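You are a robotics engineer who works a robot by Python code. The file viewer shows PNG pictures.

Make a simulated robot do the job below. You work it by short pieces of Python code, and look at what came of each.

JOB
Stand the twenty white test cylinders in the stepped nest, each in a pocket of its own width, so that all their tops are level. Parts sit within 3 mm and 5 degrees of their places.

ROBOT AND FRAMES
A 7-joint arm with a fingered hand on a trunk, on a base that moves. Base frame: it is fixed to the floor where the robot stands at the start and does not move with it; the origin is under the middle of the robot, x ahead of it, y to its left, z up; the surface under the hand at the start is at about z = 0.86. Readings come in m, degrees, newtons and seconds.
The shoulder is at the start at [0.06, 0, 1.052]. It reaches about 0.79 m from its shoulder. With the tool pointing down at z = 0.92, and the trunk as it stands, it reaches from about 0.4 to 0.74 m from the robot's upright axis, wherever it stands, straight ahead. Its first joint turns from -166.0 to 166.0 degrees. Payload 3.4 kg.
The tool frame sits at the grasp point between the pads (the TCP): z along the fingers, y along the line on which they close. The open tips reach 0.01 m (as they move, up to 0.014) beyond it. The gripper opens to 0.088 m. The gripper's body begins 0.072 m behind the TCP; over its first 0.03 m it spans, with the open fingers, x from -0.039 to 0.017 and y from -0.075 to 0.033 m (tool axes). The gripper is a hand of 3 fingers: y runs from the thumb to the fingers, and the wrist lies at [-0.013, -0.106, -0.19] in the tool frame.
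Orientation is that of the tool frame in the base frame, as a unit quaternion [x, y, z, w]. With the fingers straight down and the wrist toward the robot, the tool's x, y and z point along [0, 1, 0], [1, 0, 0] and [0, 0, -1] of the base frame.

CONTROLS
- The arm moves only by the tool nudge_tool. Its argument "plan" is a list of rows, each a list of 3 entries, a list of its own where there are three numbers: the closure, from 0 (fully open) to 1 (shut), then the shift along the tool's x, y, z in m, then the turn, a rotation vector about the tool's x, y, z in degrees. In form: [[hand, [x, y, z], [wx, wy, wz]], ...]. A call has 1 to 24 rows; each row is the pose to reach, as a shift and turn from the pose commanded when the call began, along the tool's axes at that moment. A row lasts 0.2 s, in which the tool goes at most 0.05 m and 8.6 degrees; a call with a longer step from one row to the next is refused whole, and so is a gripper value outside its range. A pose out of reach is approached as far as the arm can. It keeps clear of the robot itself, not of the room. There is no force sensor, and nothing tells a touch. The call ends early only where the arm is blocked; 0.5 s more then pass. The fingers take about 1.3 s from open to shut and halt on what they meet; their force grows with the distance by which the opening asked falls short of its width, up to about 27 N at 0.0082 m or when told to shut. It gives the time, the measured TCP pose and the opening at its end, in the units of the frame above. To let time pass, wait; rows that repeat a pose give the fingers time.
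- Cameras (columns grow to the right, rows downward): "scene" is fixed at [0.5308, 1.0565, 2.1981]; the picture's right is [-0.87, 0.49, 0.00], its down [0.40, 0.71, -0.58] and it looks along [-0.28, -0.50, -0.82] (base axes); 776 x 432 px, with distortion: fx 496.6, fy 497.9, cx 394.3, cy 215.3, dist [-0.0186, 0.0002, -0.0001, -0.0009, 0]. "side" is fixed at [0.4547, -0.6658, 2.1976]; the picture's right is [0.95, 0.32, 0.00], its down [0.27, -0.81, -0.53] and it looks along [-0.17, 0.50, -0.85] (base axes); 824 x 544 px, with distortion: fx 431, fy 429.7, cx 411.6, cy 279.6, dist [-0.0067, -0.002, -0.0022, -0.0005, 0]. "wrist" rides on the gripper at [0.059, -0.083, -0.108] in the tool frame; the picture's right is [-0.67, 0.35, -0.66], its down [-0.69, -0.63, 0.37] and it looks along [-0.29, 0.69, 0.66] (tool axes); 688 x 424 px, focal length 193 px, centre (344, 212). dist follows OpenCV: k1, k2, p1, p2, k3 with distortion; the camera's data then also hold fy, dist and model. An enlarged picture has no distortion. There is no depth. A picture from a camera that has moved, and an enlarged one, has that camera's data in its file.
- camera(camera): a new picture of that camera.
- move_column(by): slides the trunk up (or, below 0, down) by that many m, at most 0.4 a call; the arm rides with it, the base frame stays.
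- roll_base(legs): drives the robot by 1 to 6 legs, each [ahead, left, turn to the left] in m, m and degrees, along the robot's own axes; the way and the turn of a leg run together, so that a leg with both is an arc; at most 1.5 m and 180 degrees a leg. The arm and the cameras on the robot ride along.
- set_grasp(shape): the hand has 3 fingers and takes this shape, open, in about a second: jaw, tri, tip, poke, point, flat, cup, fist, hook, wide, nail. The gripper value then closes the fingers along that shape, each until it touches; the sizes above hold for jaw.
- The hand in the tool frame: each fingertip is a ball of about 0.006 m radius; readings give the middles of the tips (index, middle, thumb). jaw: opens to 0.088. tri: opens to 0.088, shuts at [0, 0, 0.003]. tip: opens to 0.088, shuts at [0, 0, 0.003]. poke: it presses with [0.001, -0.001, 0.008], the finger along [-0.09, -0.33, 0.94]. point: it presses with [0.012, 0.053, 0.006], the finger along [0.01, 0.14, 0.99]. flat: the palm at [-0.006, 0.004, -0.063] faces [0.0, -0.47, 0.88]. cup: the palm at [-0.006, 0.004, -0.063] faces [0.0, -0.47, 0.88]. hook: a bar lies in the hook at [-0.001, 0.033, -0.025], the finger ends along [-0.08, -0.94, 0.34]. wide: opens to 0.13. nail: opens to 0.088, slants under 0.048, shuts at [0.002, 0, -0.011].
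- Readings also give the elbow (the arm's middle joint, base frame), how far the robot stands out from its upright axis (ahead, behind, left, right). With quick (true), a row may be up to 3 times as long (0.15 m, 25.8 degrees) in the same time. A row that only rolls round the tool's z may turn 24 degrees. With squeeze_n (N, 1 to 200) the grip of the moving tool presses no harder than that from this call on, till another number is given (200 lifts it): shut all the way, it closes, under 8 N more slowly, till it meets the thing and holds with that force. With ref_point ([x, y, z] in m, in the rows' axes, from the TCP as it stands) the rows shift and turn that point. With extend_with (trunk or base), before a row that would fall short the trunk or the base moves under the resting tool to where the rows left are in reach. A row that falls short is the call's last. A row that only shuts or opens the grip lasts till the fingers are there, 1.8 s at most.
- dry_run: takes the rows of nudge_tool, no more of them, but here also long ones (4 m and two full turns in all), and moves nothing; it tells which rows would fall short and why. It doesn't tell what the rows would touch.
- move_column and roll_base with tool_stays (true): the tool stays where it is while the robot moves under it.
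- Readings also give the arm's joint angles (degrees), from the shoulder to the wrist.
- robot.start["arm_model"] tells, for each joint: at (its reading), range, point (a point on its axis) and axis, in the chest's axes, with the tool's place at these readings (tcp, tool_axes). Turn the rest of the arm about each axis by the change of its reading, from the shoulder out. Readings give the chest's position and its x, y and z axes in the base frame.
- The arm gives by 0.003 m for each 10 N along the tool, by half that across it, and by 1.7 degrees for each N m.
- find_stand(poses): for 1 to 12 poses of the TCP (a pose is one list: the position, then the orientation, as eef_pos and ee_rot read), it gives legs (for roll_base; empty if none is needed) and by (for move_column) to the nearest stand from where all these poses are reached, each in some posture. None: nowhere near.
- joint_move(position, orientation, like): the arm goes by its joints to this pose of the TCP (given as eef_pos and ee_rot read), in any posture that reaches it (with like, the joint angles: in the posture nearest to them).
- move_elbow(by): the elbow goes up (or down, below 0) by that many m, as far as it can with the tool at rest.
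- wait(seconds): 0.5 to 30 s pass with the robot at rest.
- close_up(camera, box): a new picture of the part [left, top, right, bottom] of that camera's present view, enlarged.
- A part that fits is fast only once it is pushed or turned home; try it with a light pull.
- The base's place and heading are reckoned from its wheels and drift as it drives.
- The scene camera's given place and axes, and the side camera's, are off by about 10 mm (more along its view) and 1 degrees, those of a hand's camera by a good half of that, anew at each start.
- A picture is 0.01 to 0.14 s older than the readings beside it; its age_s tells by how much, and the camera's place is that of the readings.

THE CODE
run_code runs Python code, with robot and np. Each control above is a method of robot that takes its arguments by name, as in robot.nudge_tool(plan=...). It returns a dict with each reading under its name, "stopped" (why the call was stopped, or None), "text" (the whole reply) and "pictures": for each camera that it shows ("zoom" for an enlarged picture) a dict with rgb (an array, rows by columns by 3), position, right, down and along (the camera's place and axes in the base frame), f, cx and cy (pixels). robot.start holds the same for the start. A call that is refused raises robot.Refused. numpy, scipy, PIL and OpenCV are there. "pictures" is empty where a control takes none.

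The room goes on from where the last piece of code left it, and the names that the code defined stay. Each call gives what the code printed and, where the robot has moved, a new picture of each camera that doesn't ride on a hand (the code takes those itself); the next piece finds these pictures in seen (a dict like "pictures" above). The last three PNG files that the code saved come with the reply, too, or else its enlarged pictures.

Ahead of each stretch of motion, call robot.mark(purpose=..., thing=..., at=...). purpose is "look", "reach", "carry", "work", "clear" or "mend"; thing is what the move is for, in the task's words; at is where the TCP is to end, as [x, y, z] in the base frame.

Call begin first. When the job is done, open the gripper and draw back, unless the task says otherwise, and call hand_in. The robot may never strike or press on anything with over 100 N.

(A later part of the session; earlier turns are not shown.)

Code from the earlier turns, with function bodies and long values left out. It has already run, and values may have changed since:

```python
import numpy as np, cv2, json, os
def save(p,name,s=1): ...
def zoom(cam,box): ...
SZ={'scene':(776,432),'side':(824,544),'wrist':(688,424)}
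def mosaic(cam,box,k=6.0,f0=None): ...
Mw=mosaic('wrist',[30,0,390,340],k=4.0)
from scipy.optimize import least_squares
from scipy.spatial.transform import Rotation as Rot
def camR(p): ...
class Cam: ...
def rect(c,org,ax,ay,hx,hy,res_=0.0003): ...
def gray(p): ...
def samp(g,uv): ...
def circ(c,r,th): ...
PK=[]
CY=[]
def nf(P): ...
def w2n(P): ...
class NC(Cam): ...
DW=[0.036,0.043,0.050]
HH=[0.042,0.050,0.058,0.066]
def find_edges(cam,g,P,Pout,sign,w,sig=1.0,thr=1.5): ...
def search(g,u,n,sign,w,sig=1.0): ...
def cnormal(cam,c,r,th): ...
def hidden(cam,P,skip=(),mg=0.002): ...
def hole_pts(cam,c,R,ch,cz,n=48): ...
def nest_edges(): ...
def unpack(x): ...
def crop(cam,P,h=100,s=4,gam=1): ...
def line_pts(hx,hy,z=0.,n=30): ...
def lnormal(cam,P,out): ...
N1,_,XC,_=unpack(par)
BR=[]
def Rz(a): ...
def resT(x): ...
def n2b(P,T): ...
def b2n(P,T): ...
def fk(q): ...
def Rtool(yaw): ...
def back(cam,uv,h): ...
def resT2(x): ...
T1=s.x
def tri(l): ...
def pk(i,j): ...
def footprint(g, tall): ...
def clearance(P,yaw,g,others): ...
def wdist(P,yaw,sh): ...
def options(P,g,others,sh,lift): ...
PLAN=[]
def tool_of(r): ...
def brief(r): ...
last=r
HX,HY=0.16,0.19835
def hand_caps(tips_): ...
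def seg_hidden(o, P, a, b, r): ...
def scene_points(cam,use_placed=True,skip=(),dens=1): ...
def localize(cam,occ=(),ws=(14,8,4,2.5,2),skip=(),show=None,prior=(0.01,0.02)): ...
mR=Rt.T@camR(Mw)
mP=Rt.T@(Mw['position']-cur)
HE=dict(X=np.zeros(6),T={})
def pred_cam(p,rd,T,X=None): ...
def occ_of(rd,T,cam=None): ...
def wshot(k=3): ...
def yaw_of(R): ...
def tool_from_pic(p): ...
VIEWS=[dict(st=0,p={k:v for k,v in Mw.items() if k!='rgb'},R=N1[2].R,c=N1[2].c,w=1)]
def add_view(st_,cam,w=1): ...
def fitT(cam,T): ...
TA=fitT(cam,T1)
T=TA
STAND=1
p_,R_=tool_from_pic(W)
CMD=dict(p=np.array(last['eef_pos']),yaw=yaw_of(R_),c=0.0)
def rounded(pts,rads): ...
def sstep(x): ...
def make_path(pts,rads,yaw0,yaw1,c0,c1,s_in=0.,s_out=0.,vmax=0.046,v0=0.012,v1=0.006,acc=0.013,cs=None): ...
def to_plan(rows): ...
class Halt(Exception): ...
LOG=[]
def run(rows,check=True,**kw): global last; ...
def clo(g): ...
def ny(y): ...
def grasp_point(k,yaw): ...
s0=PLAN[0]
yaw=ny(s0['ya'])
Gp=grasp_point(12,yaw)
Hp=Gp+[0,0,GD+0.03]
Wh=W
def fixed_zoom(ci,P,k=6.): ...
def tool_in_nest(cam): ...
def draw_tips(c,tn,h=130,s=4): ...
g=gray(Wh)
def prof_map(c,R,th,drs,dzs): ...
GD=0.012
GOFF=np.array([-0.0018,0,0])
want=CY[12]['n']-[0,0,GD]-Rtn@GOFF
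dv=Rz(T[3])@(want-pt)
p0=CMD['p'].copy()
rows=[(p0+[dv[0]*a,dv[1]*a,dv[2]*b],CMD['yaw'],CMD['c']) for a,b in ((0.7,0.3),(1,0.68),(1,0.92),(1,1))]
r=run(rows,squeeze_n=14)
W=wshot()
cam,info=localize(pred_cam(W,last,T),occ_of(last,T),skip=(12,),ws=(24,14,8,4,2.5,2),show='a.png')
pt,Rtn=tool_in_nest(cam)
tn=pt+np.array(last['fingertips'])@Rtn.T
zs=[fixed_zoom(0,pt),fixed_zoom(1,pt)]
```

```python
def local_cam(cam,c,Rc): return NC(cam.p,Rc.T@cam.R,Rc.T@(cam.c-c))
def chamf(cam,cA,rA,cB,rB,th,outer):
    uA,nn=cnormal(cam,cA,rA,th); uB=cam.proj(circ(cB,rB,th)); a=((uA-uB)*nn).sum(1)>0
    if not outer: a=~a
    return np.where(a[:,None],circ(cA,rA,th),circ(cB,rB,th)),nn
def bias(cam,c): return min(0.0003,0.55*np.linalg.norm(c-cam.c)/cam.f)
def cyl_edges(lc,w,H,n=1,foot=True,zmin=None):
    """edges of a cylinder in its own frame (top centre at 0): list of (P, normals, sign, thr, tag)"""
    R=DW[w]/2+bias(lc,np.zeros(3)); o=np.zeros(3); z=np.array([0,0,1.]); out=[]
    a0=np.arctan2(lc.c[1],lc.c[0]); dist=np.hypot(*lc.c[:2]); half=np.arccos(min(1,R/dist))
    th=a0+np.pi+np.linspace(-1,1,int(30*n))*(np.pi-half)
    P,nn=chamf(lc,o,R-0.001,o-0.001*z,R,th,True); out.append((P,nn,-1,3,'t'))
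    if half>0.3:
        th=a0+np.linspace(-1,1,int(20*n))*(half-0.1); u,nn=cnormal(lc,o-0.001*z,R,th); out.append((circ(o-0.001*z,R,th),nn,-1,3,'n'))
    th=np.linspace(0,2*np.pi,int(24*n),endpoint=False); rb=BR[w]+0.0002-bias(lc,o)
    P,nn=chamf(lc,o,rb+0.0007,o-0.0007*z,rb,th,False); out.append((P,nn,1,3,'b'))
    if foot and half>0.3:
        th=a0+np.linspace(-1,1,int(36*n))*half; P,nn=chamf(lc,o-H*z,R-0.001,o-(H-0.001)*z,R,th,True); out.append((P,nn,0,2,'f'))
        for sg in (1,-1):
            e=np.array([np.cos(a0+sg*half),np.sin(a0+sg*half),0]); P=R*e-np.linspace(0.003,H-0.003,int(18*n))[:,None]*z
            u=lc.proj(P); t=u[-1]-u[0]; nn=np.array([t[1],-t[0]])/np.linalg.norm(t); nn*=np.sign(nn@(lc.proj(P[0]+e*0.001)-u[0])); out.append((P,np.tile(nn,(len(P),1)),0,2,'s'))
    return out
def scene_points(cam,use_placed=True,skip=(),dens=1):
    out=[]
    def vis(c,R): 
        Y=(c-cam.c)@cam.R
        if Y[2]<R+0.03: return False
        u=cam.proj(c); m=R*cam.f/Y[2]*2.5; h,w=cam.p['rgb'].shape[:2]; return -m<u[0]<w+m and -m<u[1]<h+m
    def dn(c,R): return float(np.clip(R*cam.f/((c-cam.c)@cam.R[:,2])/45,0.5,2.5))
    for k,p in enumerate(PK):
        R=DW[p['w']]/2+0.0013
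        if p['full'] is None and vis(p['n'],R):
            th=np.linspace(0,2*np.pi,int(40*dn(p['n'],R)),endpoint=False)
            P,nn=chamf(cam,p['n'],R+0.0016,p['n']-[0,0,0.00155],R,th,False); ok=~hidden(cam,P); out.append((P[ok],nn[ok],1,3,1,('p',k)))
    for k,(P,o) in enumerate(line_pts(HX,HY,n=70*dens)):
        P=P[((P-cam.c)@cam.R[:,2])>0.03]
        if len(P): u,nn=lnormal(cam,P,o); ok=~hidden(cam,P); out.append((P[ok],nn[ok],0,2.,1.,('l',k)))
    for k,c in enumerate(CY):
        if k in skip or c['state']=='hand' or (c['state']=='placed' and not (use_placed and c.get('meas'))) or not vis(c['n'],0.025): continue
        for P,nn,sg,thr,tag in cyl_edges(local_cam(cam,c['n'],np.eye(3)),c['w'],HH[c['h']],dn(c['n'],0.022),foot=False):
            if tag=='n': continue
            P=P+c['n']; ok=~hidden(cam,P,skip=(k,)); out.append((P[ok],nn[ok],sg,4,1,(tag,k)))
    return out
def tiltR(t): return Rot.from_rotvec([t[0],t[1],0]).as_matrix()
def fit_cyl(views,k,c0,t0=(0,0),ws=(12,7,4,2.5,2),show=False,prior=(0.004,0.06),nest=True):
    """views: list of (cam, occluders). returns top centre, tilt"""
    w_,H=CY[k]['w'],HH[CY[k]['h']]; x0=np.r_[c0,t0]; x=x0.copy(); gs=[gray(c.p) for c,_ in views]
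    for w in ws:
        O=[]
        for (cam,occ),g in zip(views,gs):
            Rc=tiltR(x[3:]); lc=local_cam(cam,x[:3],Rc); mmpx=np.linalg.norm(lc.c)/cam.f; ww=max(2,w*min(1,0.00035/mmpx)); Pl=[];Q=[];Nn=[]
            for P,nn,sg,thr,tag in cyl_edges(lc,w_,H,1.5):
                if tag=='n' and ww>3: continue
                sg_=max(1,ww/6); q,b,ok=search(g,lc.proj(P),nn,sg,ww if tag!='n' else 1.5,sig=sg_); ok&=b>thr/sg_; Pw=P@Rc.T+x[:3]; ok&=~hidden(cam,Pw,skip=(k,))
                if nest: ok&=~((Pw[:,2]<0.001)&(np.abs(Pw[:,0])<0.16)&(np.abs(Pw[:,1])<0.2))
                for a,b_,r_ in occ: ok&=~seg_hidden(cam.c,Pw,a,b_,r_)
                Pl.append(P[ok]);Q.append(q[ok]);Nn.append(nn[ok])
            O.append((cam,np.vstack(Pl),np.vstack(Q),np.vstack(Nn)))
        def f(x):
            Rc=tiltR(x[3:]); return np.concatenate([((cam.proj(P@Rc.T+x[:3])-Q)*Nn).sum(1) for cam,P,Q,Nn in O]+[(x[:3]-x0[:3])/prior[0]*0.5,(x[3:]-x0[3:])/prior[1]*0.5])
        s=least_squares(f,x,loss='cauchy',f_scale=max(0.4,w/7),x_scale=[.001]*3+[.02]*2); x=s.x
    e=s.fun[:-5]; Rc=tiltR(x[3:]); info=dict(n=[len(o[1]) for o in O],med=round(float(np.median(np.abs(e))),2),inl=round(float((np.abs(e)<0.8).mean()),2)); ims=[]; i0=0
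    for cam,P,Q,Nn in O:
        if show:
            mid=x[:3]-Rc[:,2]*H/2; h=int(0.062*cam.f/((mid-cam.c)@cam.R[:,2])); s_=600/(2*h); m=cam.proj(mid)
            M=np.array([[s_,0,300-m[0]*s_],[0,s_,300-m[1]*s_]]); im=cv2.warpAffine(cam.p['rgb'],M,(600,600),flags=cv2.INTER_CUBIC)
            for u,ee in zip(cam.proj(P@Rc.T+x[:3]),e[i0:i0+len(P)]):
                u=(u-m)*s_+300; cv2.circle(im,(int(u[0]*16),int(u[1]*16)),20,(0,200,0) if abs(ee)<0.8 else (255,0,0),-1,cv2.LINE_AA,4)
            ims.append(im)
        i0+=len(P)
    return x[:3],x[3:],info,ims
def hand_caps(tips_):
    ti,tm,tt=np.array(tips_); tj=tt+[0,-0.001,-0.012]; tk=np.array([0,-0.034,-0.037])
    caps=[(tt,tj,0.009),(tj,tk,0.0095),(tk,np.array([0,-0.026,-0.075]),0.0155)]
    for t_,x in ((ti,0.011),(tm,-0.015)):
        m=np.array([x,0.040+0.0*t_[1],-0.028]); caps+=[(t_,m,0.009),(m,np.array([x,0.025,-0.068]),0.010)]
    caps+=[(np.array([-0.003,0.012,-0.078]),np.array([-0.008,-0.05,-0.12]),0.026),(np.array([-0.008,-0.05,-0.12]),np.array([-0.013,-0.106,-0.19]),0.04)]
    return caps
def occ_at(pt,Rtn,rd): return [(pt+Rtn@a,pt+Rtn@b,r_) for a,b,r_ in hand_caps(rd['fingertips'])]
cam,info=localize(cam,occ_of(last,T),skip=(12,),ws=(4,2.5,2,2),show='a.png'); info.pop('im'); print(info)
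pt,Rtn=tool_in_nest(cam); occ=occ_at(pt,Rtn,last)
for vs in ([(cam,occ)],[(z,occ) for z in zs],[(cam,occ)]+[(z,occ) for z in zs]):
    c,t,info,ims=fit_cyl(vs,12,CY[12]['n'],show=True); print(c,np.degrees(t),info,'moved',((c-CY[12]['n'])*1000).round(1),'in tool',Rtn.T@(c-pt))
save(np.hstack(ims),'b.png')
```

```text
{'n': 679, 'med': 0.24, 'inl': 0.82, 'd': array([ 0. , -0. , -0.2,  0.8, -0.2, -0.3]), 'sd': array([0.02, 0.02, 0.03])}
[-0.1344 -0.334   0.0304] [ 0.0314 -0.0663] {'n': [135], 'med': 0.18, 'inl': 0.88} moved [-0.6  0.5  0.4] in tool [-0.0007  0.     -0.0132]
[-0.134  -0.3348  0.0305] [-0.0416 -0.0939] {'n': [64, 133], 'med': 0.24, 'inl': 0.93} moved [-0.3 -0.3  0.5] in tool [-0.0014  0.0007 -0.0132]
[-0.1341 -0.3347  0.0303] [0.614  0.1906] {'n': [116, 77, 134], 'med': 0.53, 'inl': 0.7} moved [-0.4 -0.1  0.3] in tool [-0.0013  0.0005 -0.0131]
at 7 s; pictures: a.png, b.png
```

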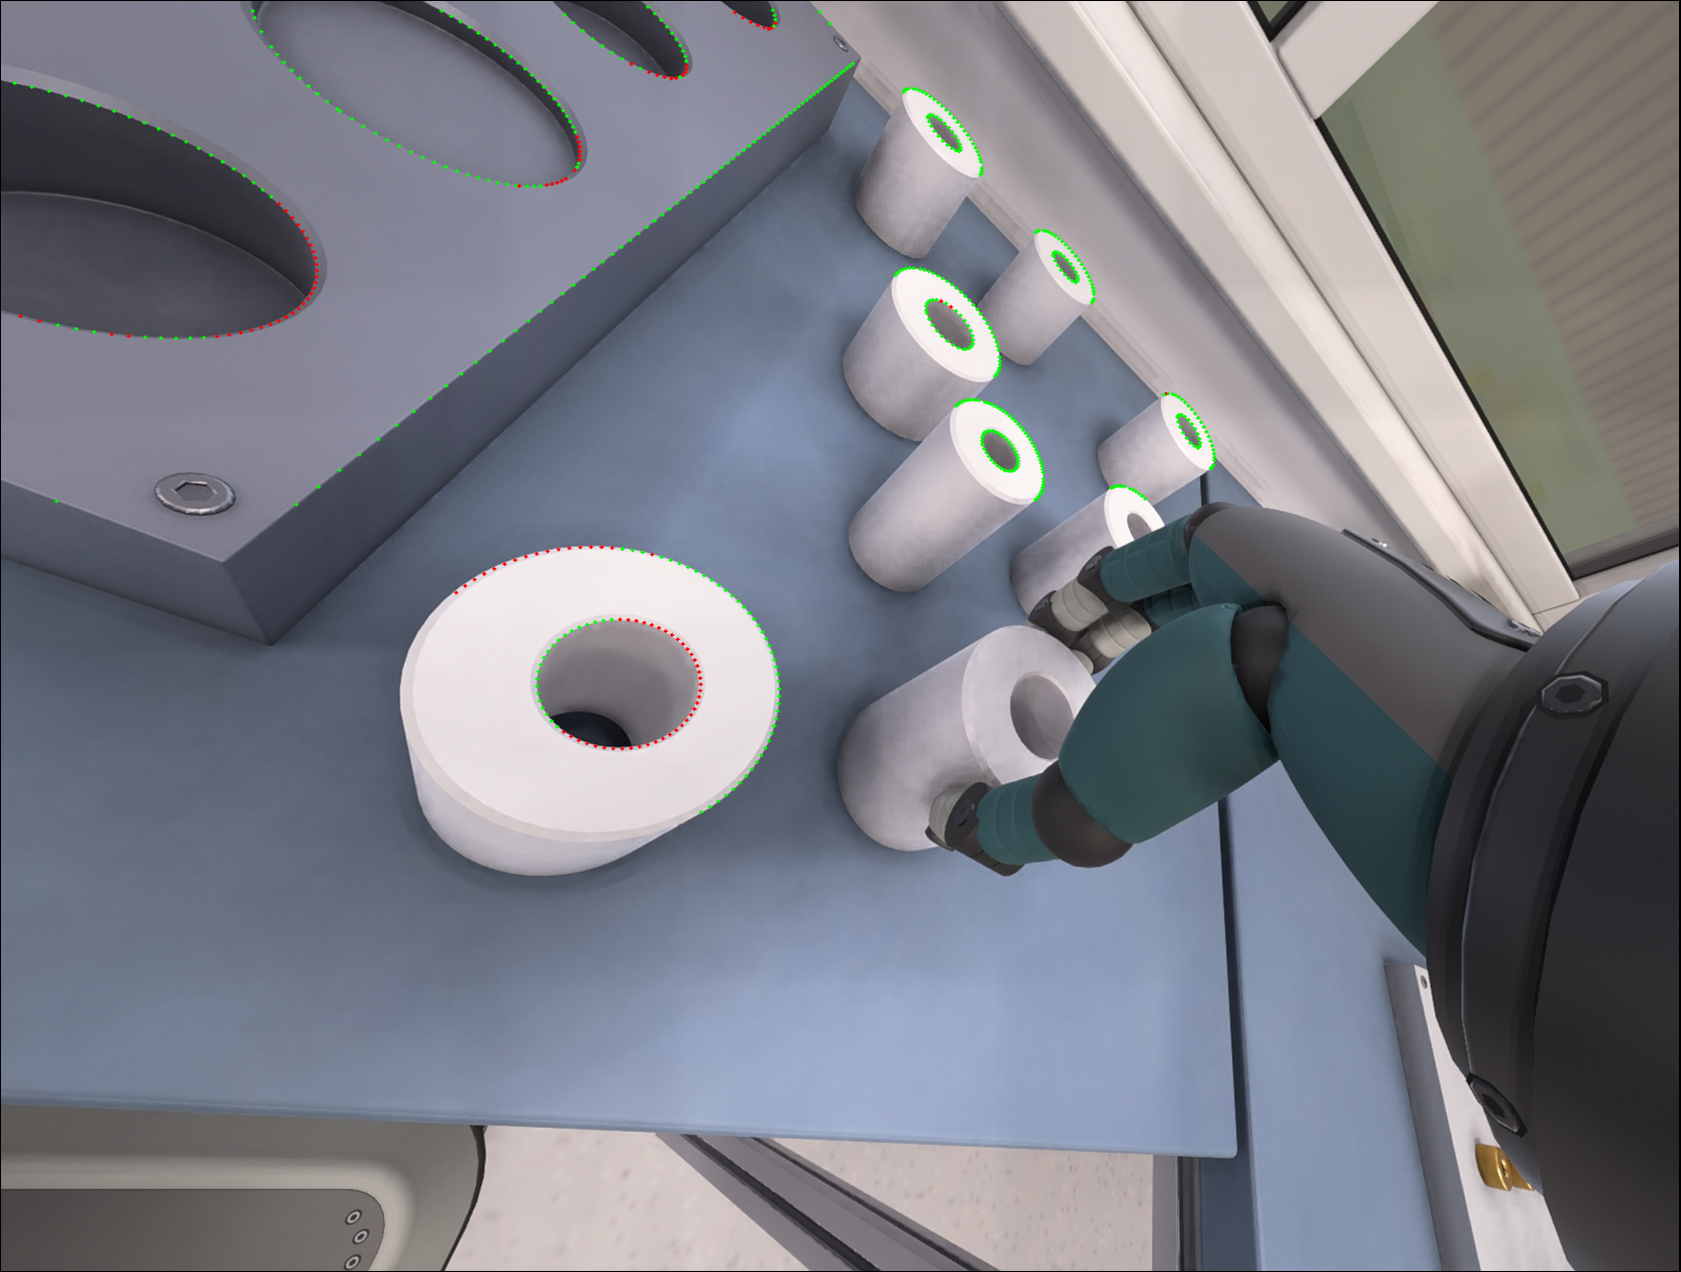

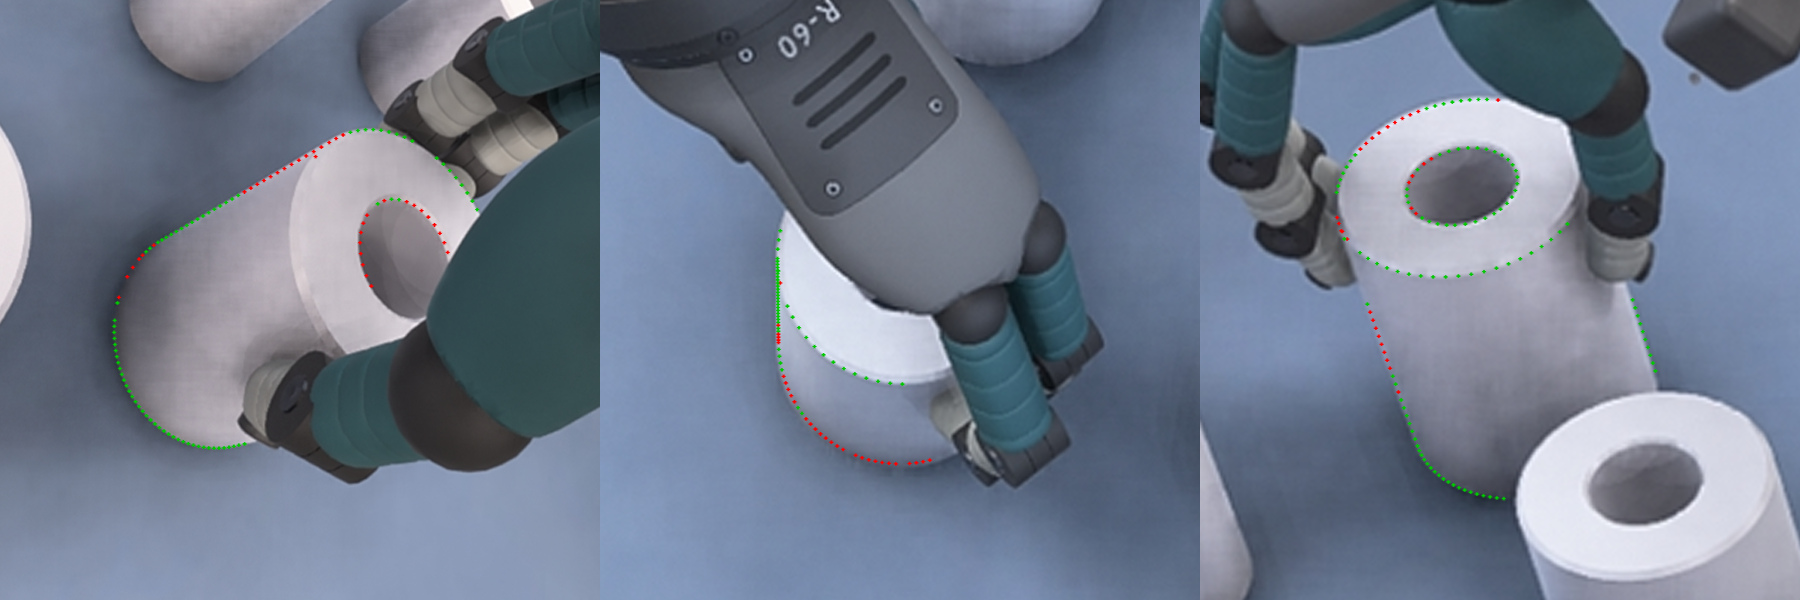

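```python
add_view(1,cam); VIEWS[-1]['cmd']=(CMD['p'].copy(),CMD['yaw'])
TC=T.copy(); TC[:3]+=CMD['p']-n2b(pt,T); print(TC)   # nest in the frame of commanded poses
def obstacles(skip): return [(c['n'],DW[c['w']]/2) for k,c in enumerate(CY) if k not in skip and c['state']!='hand']
def dist_cyl(P,r,c,rc):   # P: lowest point's centre, of a disc with radius r
    dh=np.linalg.norm(P[...,:2]-c[:2],axis=-1)-r-rc; dz=P[...,2]-c[2]
    return np.where((dh>0)&(dz>0),np.hypot(dh,dz),np.maximum(dh,dz))
def dist_nest(P,r):
    dh=np.hypot(np.maximum(np.abs(P[...,0])-HX,0),np.maximum(np.abs(P[...,1])-HY,0))-r; dz=P[...,2]
    return np.where((dh>0)&(dz>0),np.hypot(dh,dz),np.maximum(dh,dz))
def dense(rows):
    Pp=np.array([CMD['p']]+[r_[0] for r_ in rows]); Y=np.array([CMD['yaw']]+[r_[1] for r_ in rows]); Cc_=np.array([CMD['c']]+[r_[2] for r_ in rows])
    t=np.linspace(0,len(rows),len(rows)*8+1); i=np.arange(len(Pp))
    return b2n(np.stack([np.interp(t,i,Pp[:,k]) for k in range(3)],1),TC),np.interp(t,i,Y)-np.degrees(TC[3]),np.interp(t,i,Cc_)
def path_clear(rows,k=None,skip=()):
    """clearance along the path: of the held cylinder k and of the fingertips"""
    Pn,Y,Cl=dense(rows); d=np.full(len(Pn),1.); ob=obstacles(skip)
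    if k is not None:
        B_=Pn+[0,0,GD-HH[CY[k]['h']]]; r_=DW[CY[k]['w']]/2
        for c,rc in ob: d=np.minimum(d,dist_cyl(B_,r_,c,rc))
        d=np.minimum(d,dist_nest(B_,r_)); g=np.full(len(Pn),2*r_-0.004)
    else: g=0.088*(1-Cl)
    ey_=np.c_[np.cos(np.radians(Y)),np.sin(np.radians(Y)),0*Y]; ex_=np.c_[-ey_[:,1],ey_[:,0],0*Y]; t=(g/2+0.006)[:,None]
    for x,yy,z,r_ in ((0.005,t,0.010,0.007),(-0.009,t,0.010,0.007),(0,-t,0.010,0.007),(0.009,t+0.004,-0.002,0.008),(-0.013,t+0.004,-0.002,0.008),(0,-t-0.002,-0.002,0.009),(0.011,np.maximum(t,0.04),-0.018,0.009),(-0.016,np.maximum(t,0.04),-0.018,0.009)):
        F=Pn+x*ex_+yy*ey_-[0,0,z]
        for c,rc in ob: d=np.minimum(d,dist_cyl(F,r_,c,rc))
    return d
def arc(p1,yaw1,c0,c1,k=None,skip=(),s_in=0.025,s_out=0.012,need=0.016,v0=0.010,v1=0.008,minup=0.02,mindown=0.02):
    p0=CMD['p']; z0=max(p0[2]+minup,p1[2]+mindown)
    for dz in np.arange(0,0.12,0.004):
        z=z0+dz; ru=min(0.04,(z-p0[2])*0.6); rd=min(0.04,(z-p1[2])*0.7)
        rows=make_path([p0,np.r_[p0[:2],z],np.r_[p1[:2],z],p1],[(ru,0.07),(0.07,rd)],CMD['yaw'],yaw1,c0,c1,s_in=s_in,s_out=s_out,v0=v0,v1=v1)
        d=path_clear(rows,k,skip); Pn=dense(rows)[0]
        h0=np.linalg.norm(Pn[:,:2]-Pn[0,:2],axis=1); h1=np.linalg.norm(Pn[:,:2]-Pn[-1,:2],axis=1)
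        req=np.minimum(need,np.minimum(d[0]-0.003+h0*0.6,d[-1]-0.003+h1*0.6))
        if (d>=req).all(): return rows,d
    raise Halt('no clear arc')
HOV=0.010
def carry(s_,inh):
    k=s_['k']; p=PK[s_['p']]; H=HH[CY[k]['h']]; yaw=s_['yb']+np.degrees(TC[3]); CY[k]['state']='hand'
    top=n2b(p['n']+[0,0,HOV+H],TC); p1=top-Rtool(yaw)@inh
    robot.mark(purpose='carry',thing='white test cylinder',at=(n2b(p['n']+[0,0,0.036],TC)-Rtool(yaw)@inh).tolist())
    rows,d=arc(p1,yaw,1,1,k=k); print('  carry clearance',d.min().round(4),'apex',max(r_[0][2] for r_ in rows).round(3))
    return run(rows)
def cam_from_cmd(p):
    R=Rz(TC[3]).T@Rtool(CMD['yaw']); X=HE['X']
    return NC(p,R@Rot.from_rotvec(X[3:]).as_matrix()@mR,b2n(CMD['p'],TC)+R@(mP+X[:3]))
def look(skip=(),ws=(20,12,7,4,2.5,2),show=True,Wp=None):
    Wp=wshot() if Wp is None else Wp; c0=cam_from_cmd(Wp); pt,Rtn=tool_in_nest(c0)
    cam,info=localize(c0,occ_at(pt,Rtn,last)+held_occ(pt,Rtn),skip=skip,ws=ws,show=show); im=info.pop('im',None)
    pt,Rtn=tool_in_nest(cam); print('  loc',info); return cam,pt,Rtn,occ_at(pt,Rtn,last),im
def held_occ(pt,Rtn):
    return [(pt+Rtn@[0,0,-GD+0.008],pt+Rtn@[0,0,HH[c['h']]-GD-0.008],DW[c['w']]/2+0.006) for c in CY if c['state']=='hand']
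INH=np.array([-0.001,0.0003,-0.013])
r=carry(s0,INH)
cam,pt,Rtn,occ,im=look(); save(im,'a.png')
zs=[fixed_zoom(0,pt),fixed_zoom(1,pt)]; p=PK[s0['p']]
for vs in ([(cam,occ)],[(z,occ) for z in zs],[(cam,occ)]+[(z,occ) for z in zs]):
    c,t,info,ims=fit_cyl(vs,12,pt+Rtn@INH,show=True); b=c-tiltR(t)[:,2]*0.066; print(c,np.degrees(t),info,'foot-pocket',((b-p['n'])*1000).round(1),'in tool',Rtn.T@(c-pt))
save(np.hstack(ims),'b.png')
```

```text
[ 0.5838 -0.0218  0.8961 -0.2668]
  carry clearance 0.009 apex 0.999
  t=11.5 rows=13 err mm [-0.4 -1.1  0.7] deg [-0.18 -0.15 -0.26] gap 0.042 q [4.3, 40.8, 17.2, 71.5, -21.5, 32.9, 14.6] trunk 0.065 stop None
  loc {'n': 699, 'med': 0.31, 'inl': 0.81, 'd': array([ 3.5,  2.7,  2.2, -1. , -0.3, -3.3]), 'sd': array([0.05, 0.02, 0.02])}
[ 0.1185 -0.0747  0.0787] [0.5537 0.0404] {'n': [135], 'med': 0.11, 'inl': 0.96} foot-pocket [ 3.   3.  12.7] in tool [-0.0009 -0.0001 -0.0134]
[ 0.1194 -0.0749  0.0777] [ 0.2982 -0.026 ] {'n': [127, 164], 'med': 0.22, 'inl': 0.86} foot-pocket [ 3.9  2.5 11.7] in tool [-0.0012  0.0008 -0.0124]
[ 0.1194 -0.0749  0.0776] [0.6017 0.2812] {'n': [136, 127, 162], 'med': 0.34, 'inl': 0.82} foot-pocket [ 3.6  2.8 11.6] in tool [-0.0012  0.0008 -0.0123]
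at 12 s; pictures: scene, side, a.png, b.png
```

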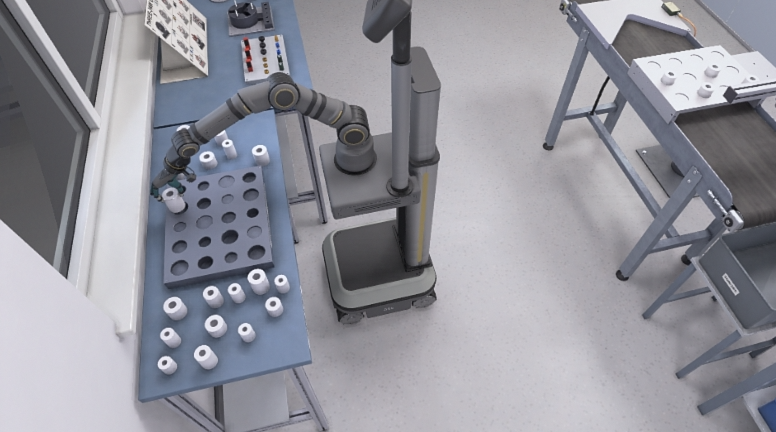

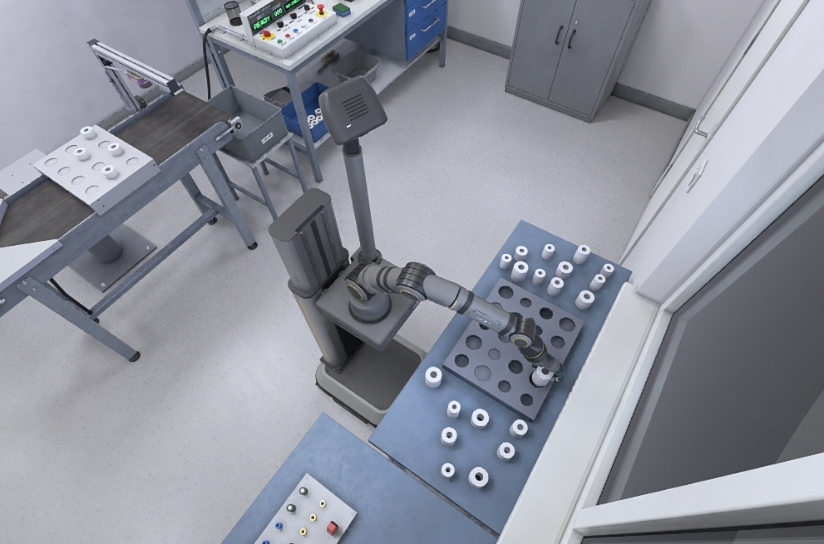

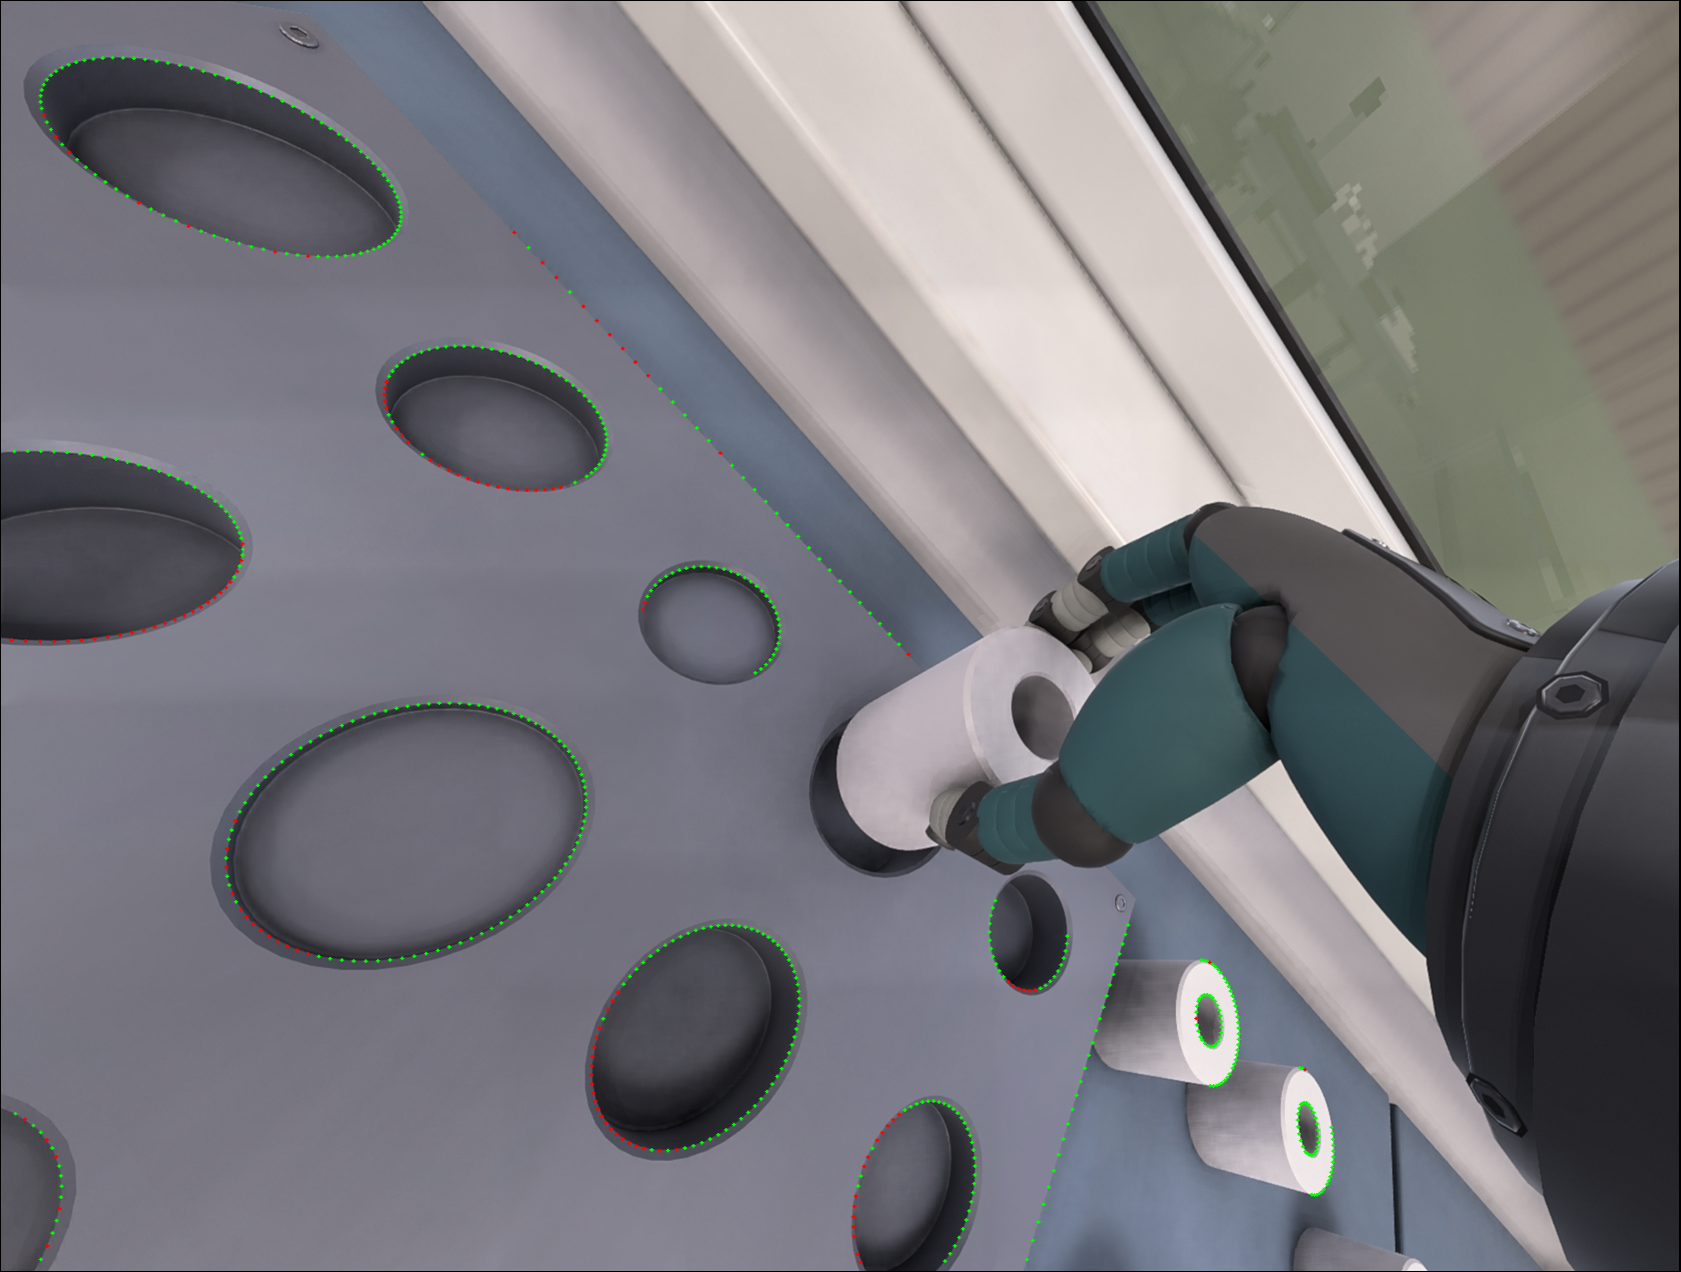

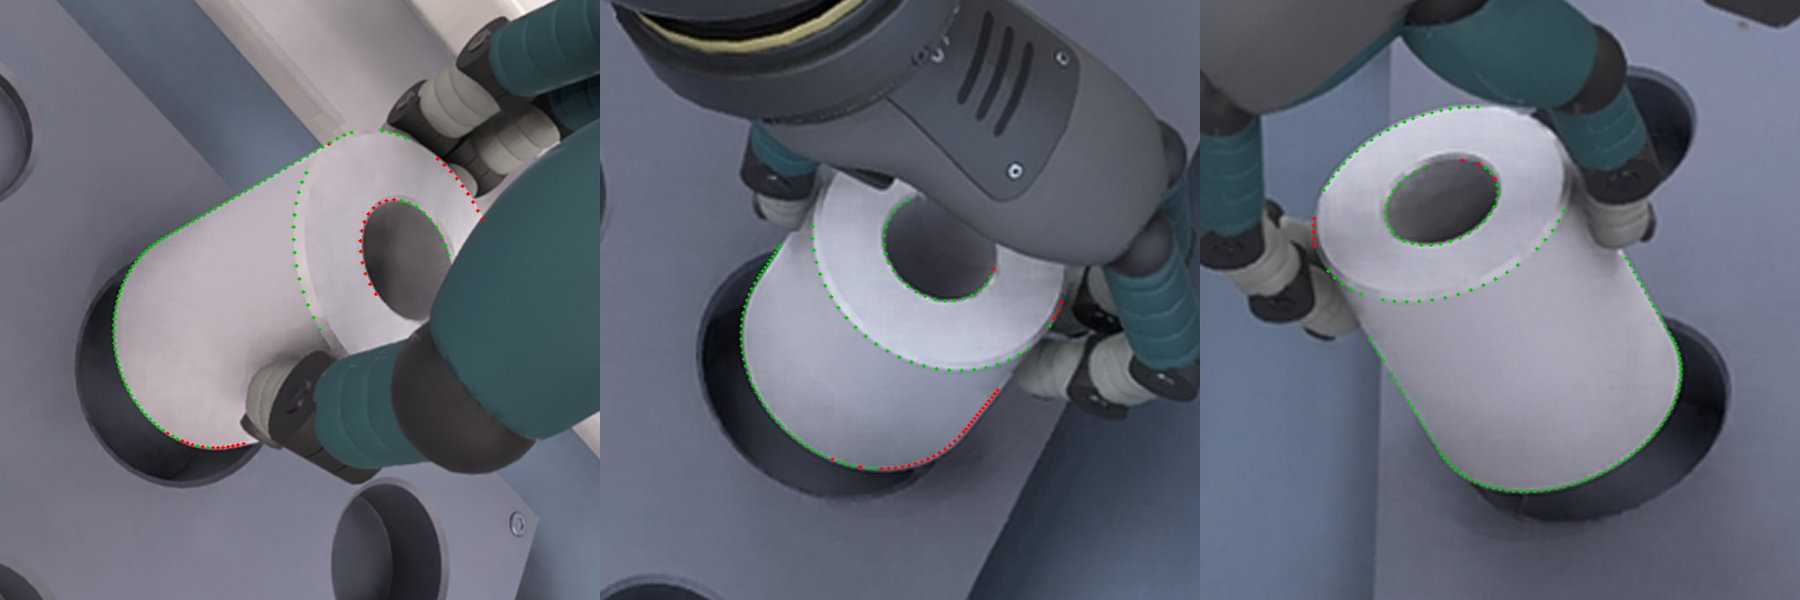

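```python
add_view(1,cam); VIEWS[-1]['cmd']=(CMD['p'].copy(),CMD['yaw'])
def n2b(P,T): return (T[4] if len(T)>4 else 1)*np.asarray(P)@Rz(T[3]).T+T[:3]
def b2n(P,T): return (np.asarray(P)-T[:3])@Rz(T[3])/(T[4] if len(T)>4 else 1)
TC=np.r_[TC[:4],0.99]
def insert(s_,c,t):
    k=s_['k']; p=PK[s_['p']]; H=HH[CY[k]['h']]; ax=tiltR(t)[:,2]; b=c-ax*H; dep=H-0.036
    lat0=p['n'][:2]-b[:2]                     # foot onto the pocket's centre
    lat1=p['n'][:2]-(b+ax*dep*0.5)[:2]        # middle of the sunk part onto it
    zs_=[min(b[2]-0.003,0.006),0.0]; z=0.0
    while z-(-dep)>0.013: z-=0.010; zs_.append(z)
    if z+dep>0.007: zs_.append(-dep+0.003)
    zs_.append(-dep+0.0002); rows=[]
    for z in zs_:
        a=np.clip(-z/dep,0,1); d=np.r_[lat0*(1-a)+lat1*a,z-b[2]]
        rows.append((CMD['p']+TC[4]*Rz(TC[3])@d,CMD['yaw'],1.0))
    return run(rows)
r=insert(s0,c,t)
cam,pt,Rtn,occ,im=look()
zs=[fixed_zoom(0,pt),fixed_zoom(1,pt)]
for vs in ([(cam,occ)],[(z,occ) for z in zs],[(cam,occ)]+[(z,occ) for z in zs]):
    c,t,info,ims=fit_cyl(vs,12,pt+Rtn@INH,show=True); b=c-tiltR(t)[:,2]*0.066; print(c,np.degrees(t),info,'foot-pocket',((b-p['n'])*1000).round(1),'in tool',Rtn.T@(c-pt))
save(np.hstack(ims),'b.png')
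```

```text
t=13.1 rows=6 err mm [ 0.9 -1.2  1.6] deg [-0.18 -0.15 -0.26] gap 0.042 q [3.5, 42.9, 15.0, 75.6, -22.6, 26.4, 16.5] trunk 0.065 stop None
  loc {'n': 558, 'med': 0.29, 'inl': 0.8, 'd': array([ 2.1,  3.7,  1.4, -1.4, -1.4, -4.1]), 'sd': array([0.04, 0.03, 0.02])}
[ 0.1131 -0.0761  0.0389] [0.1197 0.7409] {'n': [75], 'med': 0.19, 'inl': 0.93} foot-pocket [ -3.3   1.  -27.1] in tool [ 0.0003 -0.0016 -0.0151]
[ 0.1156 -0.0768  0.0366] [-0.1386  0.0643] {'n': [49, 90], 'med': 0.13, 'inl': 0.87} foot-pocket [  0.    0.1 -29.4] in tool [-0.0006  0.0008 -0.0127]
[ 0.1155 -0.0768  0.0365] [-0.0658 -0.1857] {'n': [74, 50, 90], 'med': 0.2, 'inl': 0.86} foot-pocket [  0.2   0.2 -29.5] in tool [-0.0005  0.0008 -0.0127]
at 13 s; pictures: scene, side, b.png
```

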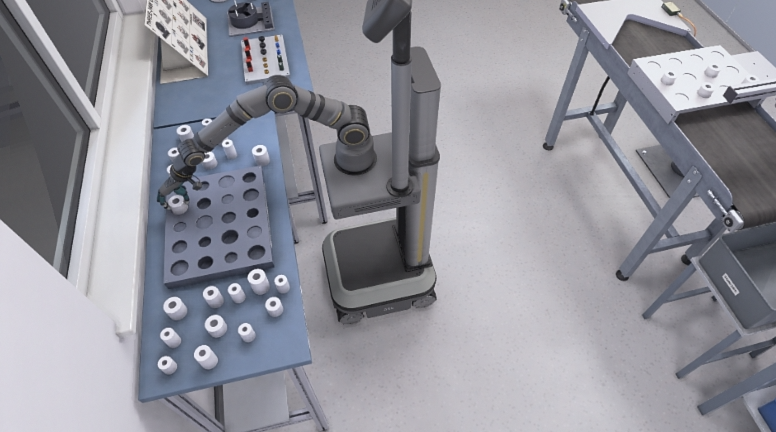

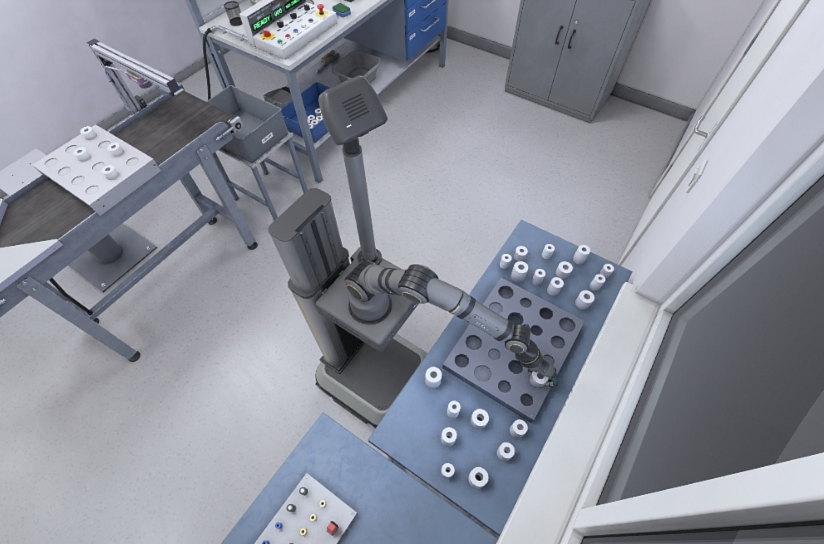

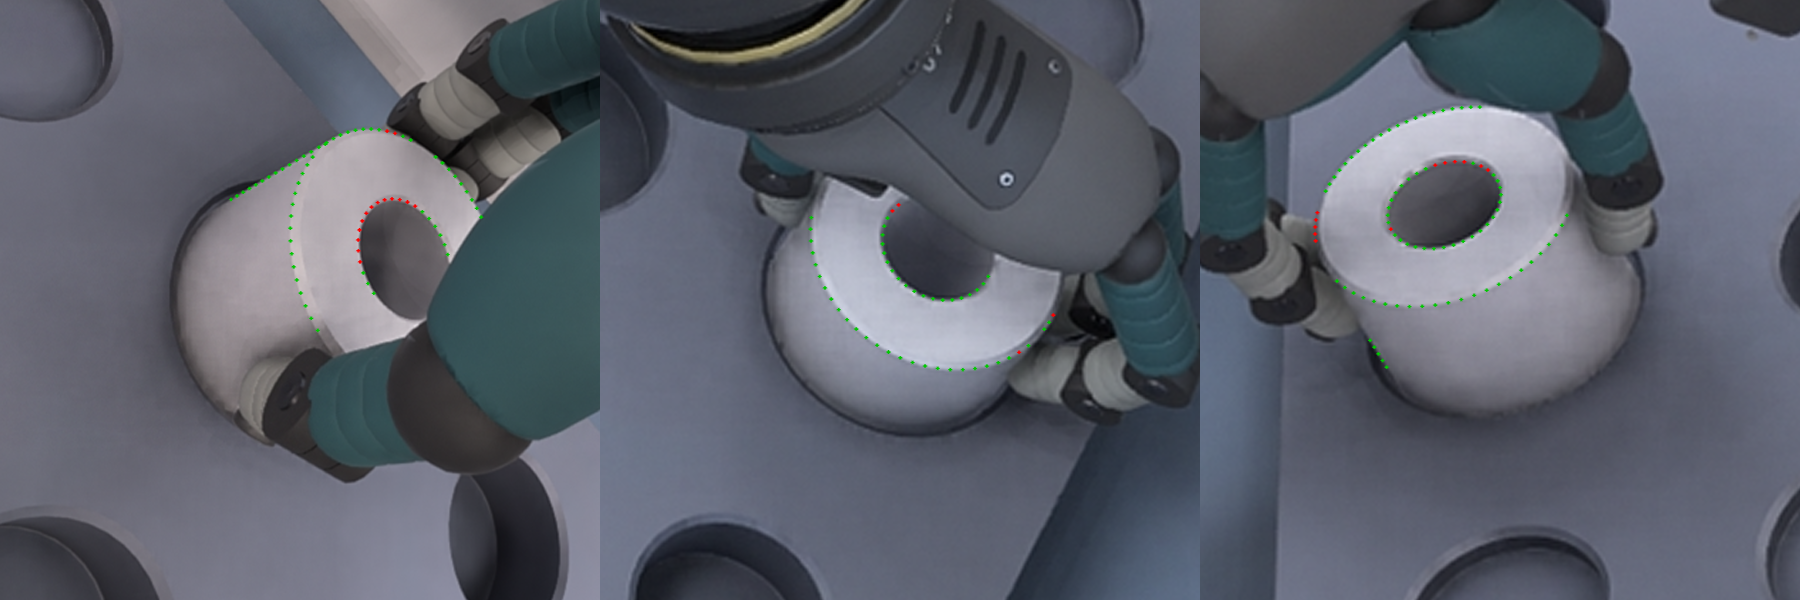

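```python
add_view(1,cam); VIEWS[-1]['cmd']=(CMD['p'].copy(),CMD['yaw'])
def log_view(cam): add_view(STAND,cam); VIEWS[-1]['cmd']=(CMD['p'].copy(),CMD['yaw'])
KR=dict(P=np.zeros((0,3)),E=np.zeros((0,3)))
def refit(verbose=False,sprior=(0.99,0.01)):
    global TC
    V=[v for v in VIEWS if v['st']==STAND and 'cmd' in v]; D_=[]
    for v in V:
        c=NC(dict(f=1,cx=0,cy=0),v['R'],v['c']); pt,R=tool_in_nest(c); D_.append((v['cmd'][0],v['cmd'][1],pt,yaw_of(R)))
    def f(x): return np.r_[np.concatenate([np.r_[(b2n(p,x)-pt)/0.0007,(np.radians(y-yn)-x[3])/0.01] for p,y,pt,yn in D_]),(x[4]-sprior[0])/sprior[1]]
    s=least_squares(f,TC,x_scale=0.001); TC=s.x; E=np.array([pt-b2n(p,TC) for p,y,pt,yn in D_])
    KR.update(P=np.array([d[2] for d in D_]),E=E)
    print('  TC',TC,'rms mm',(np.sqrt((E**2).mean(0))*1000).round(2))
    if verbose:
        for d,e in zip(D_,E): print('   ',d[2],round(d[3],1),(e*1000).round(1),round(d[1]-d[3]-np.degrees(TC[3]),2))
def kerr(P):
    if not len(KR['P']): return np.zeros(3)
    K=lambda A_,B_: np.exp(-((A_[:,None]-B_[None])**2).sum(-1)/(2*0.15**2))
    return (K(np.array([P]),KR['P'])@np.linalg.solve(K(KR['P'],KR['P'])+0.4*np.eye(len(KR['P'])),KR['E']))[0]
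def cmd_for(Pn): return n2b(Pn-kerr(Pn),TC)
def Rnest(y): return Rtool(y)
def release(s_):
    k=s_['k']; p=PK[s_['p']]; robot.mark(purpose='clear',thing='white test cylinder',at=CMD['p'].tolist())
    run([(CMD['p'].copy(),CMD['yaw'],clo(DW[CY[k]['w']]+0.011))],check=False)
    CY[k].update(state='placed',n=p['n']+[0,0,0.036],meas=False); p['full']=k
INH0=np.array([-0.001,0.0005,-0.0125])
def reach(s_,prev=None):
    k=s_['k']; yaw=s_['ya']+np.degrees(TC[3]); p1=cmd_for(CY[k]['n']-Rtool(s_['ya'])@INH0); c1=clo(DW[CY[k]['w']]+0.017)
    robot.mark(purpose='reach',thing='white test cylinder',at=p1.tolist())
    rows,d=arc(p1,yaw,CMD['c'],c1,s_in=0.03,s_out=0.04,minup=0.04,mindown=0.045,v1=0.006); print('  reach clearance',d.min().round(4),'apex',max(r_[0][2] for r_ in rows).round(3))
    run(rows+[(p1,yaw,1.0)],squeeze_n=14)
def measure_held(k,inh,show='b.png',nest=True):
    cam,pt,Rtn,occ,im=look(skip=(k,)); zs=[fixed_zoom(0,pt),fixed_zoom(1,pt)]; c0=pt+Rtn@inh
    c,t,info,ims=fit_cyl([(cam,occ)]+[(z,occ+arm_occ(pt,Rtn)) for z in zs],k,c0,show=True)
    inh2=Rtn.T@(c-pt); print('  cyl',k,c,'tilt',np.degrees(t).round(2),info,'in tool',(inh2*1000).round(1))
    if show: save(np.hstack(ims+[cv2.resize(im,(793,600),interpolation=cv2.INTER_AREA)]),show)
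    return cam,c,t,inh2,info
def arm_occ(pt,Rtn):
    el=b2n(np.array(last['elbow']),TC); wr=pt+Rtn@[-0.013,-0.106,-0.19]; sh=b2n(np.array(last['chest position'])+0.06*np.array(last['chest axes'][0]),TC)
    return [(wr,el,0.05),(el,sh,0.06),(pt+Rtn@[0.062,-0.093,-0.12],pt+Rtn@[0.0,-0.08,-0.14],0.022)]
def measure_placed(k):
    P=PK[[i for i,p in enumerate(PK) if p['full']==k][0]]['n']+[0,0,0.036]
    pt=b2n(CMD['p'],TC); Rtn=Rz(TC[3]).T@Rtool(CMD['yaw']); occ=occ_at(pt,Rtn,last)+arm_occ(pt,Rtn)
    zs=[fixed_zoom(0,P),fixed_zoom(1,P)]; c,t,info,ims=fit_cyl([(z,occ) for z in zs],k,P,show=True,ws=(7,4,2.5,2),prior=(0.003,0.02))
    print('  placed',k,'off mm',((c-P)*1000).round(1),'tilt',np.degrees(t).round(1),info)
    if min(info['n'])>40 and info['inl']>0.8 and np.linalg.norm(c-P)<0.003: CY[k].update(n=np.r_[c[:2],0.036],meas=True)
    return c-P,t,info,ims
refit(True)
release(PLAN[0]); print(last['fingertips'])
reach(PLAN[1])
cam,c,t,inh,info=measure_held(PLAN[1]['k'],INH0); print('moved',((c-CY[11]['n'])*1000).round(1)); log_view(cam)
o=measure_placed(12); save(np.hstack(o[3]),'c.png')
```

```text
TC [ 0.5807 -0.0243  0.8953 -0.2651  0.9902] rms mm [0.35 0.16 0.83]
    [-0.1299 -0.3337  0.0553] -17.6 [ 0.5  0.2 -0.6] -0.01
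    [-0.1342 -0.3333  0.0172] -17.6 [-0.4 -0.2 -1. ] 0.02
    [ 0.1185 -0.0737  0.0653] 4.8 [ 0.  -0.   0.8] 0.09
    [ 0.1147 -0.0763  0.0238] 4.8 [-0.1  0.   0.8] 0.14
  t=14.3 rows=1 err mm [ 0.4 -0.4 -0.4] deg [-0.18 -0.15 -0.26] gap 0.0614 q [3.4, 43.0, 14.9, 75.7, -22.7, 26.3, 16.5] trunk 0.065 stop None
[[0.0051, 0.0374, 0.004], [-0.0102, 0.0368, 0.0032], [0.0011, -0.0373, 0.0029]]
  reach clearance 0.0029 apex 0.978
  t=19.4 rows=13 err mm [-0.2 -0.7 -1.2] deg [-0.09 -0.07  0.03] gap 0.0431 q [27.0, -4.8, 0.9, 145.5, 72.4, 14.8, -91.1] trunk 0.065 stop None
  loc {'n': 605, 'med': 0.23, 'inl': 0.94, 'd': array([-1.9, -0.6,  0.2,  2.6, -0.4,  3.3]), 'sd': array([0.03, 0.04, 0.05])}
  cyl 11 [-0.1641 -0.2509  0.0222] tilt [ 0.14 -0.01] {'n': [138, 92, 164], 'med': 0.25, 'inl': 0.88} in tool [ -1.    0.4 -12. ]
moved [-1.8  0.   0.2]
  placed 12 off mm [-0.1  0.1  0.5] tilt [-0.2 -0. ] {'n': [139, 139], 'med': 0.13, 'inl': 0.98}
at 19 s; pictures: scene, side, c.png
```

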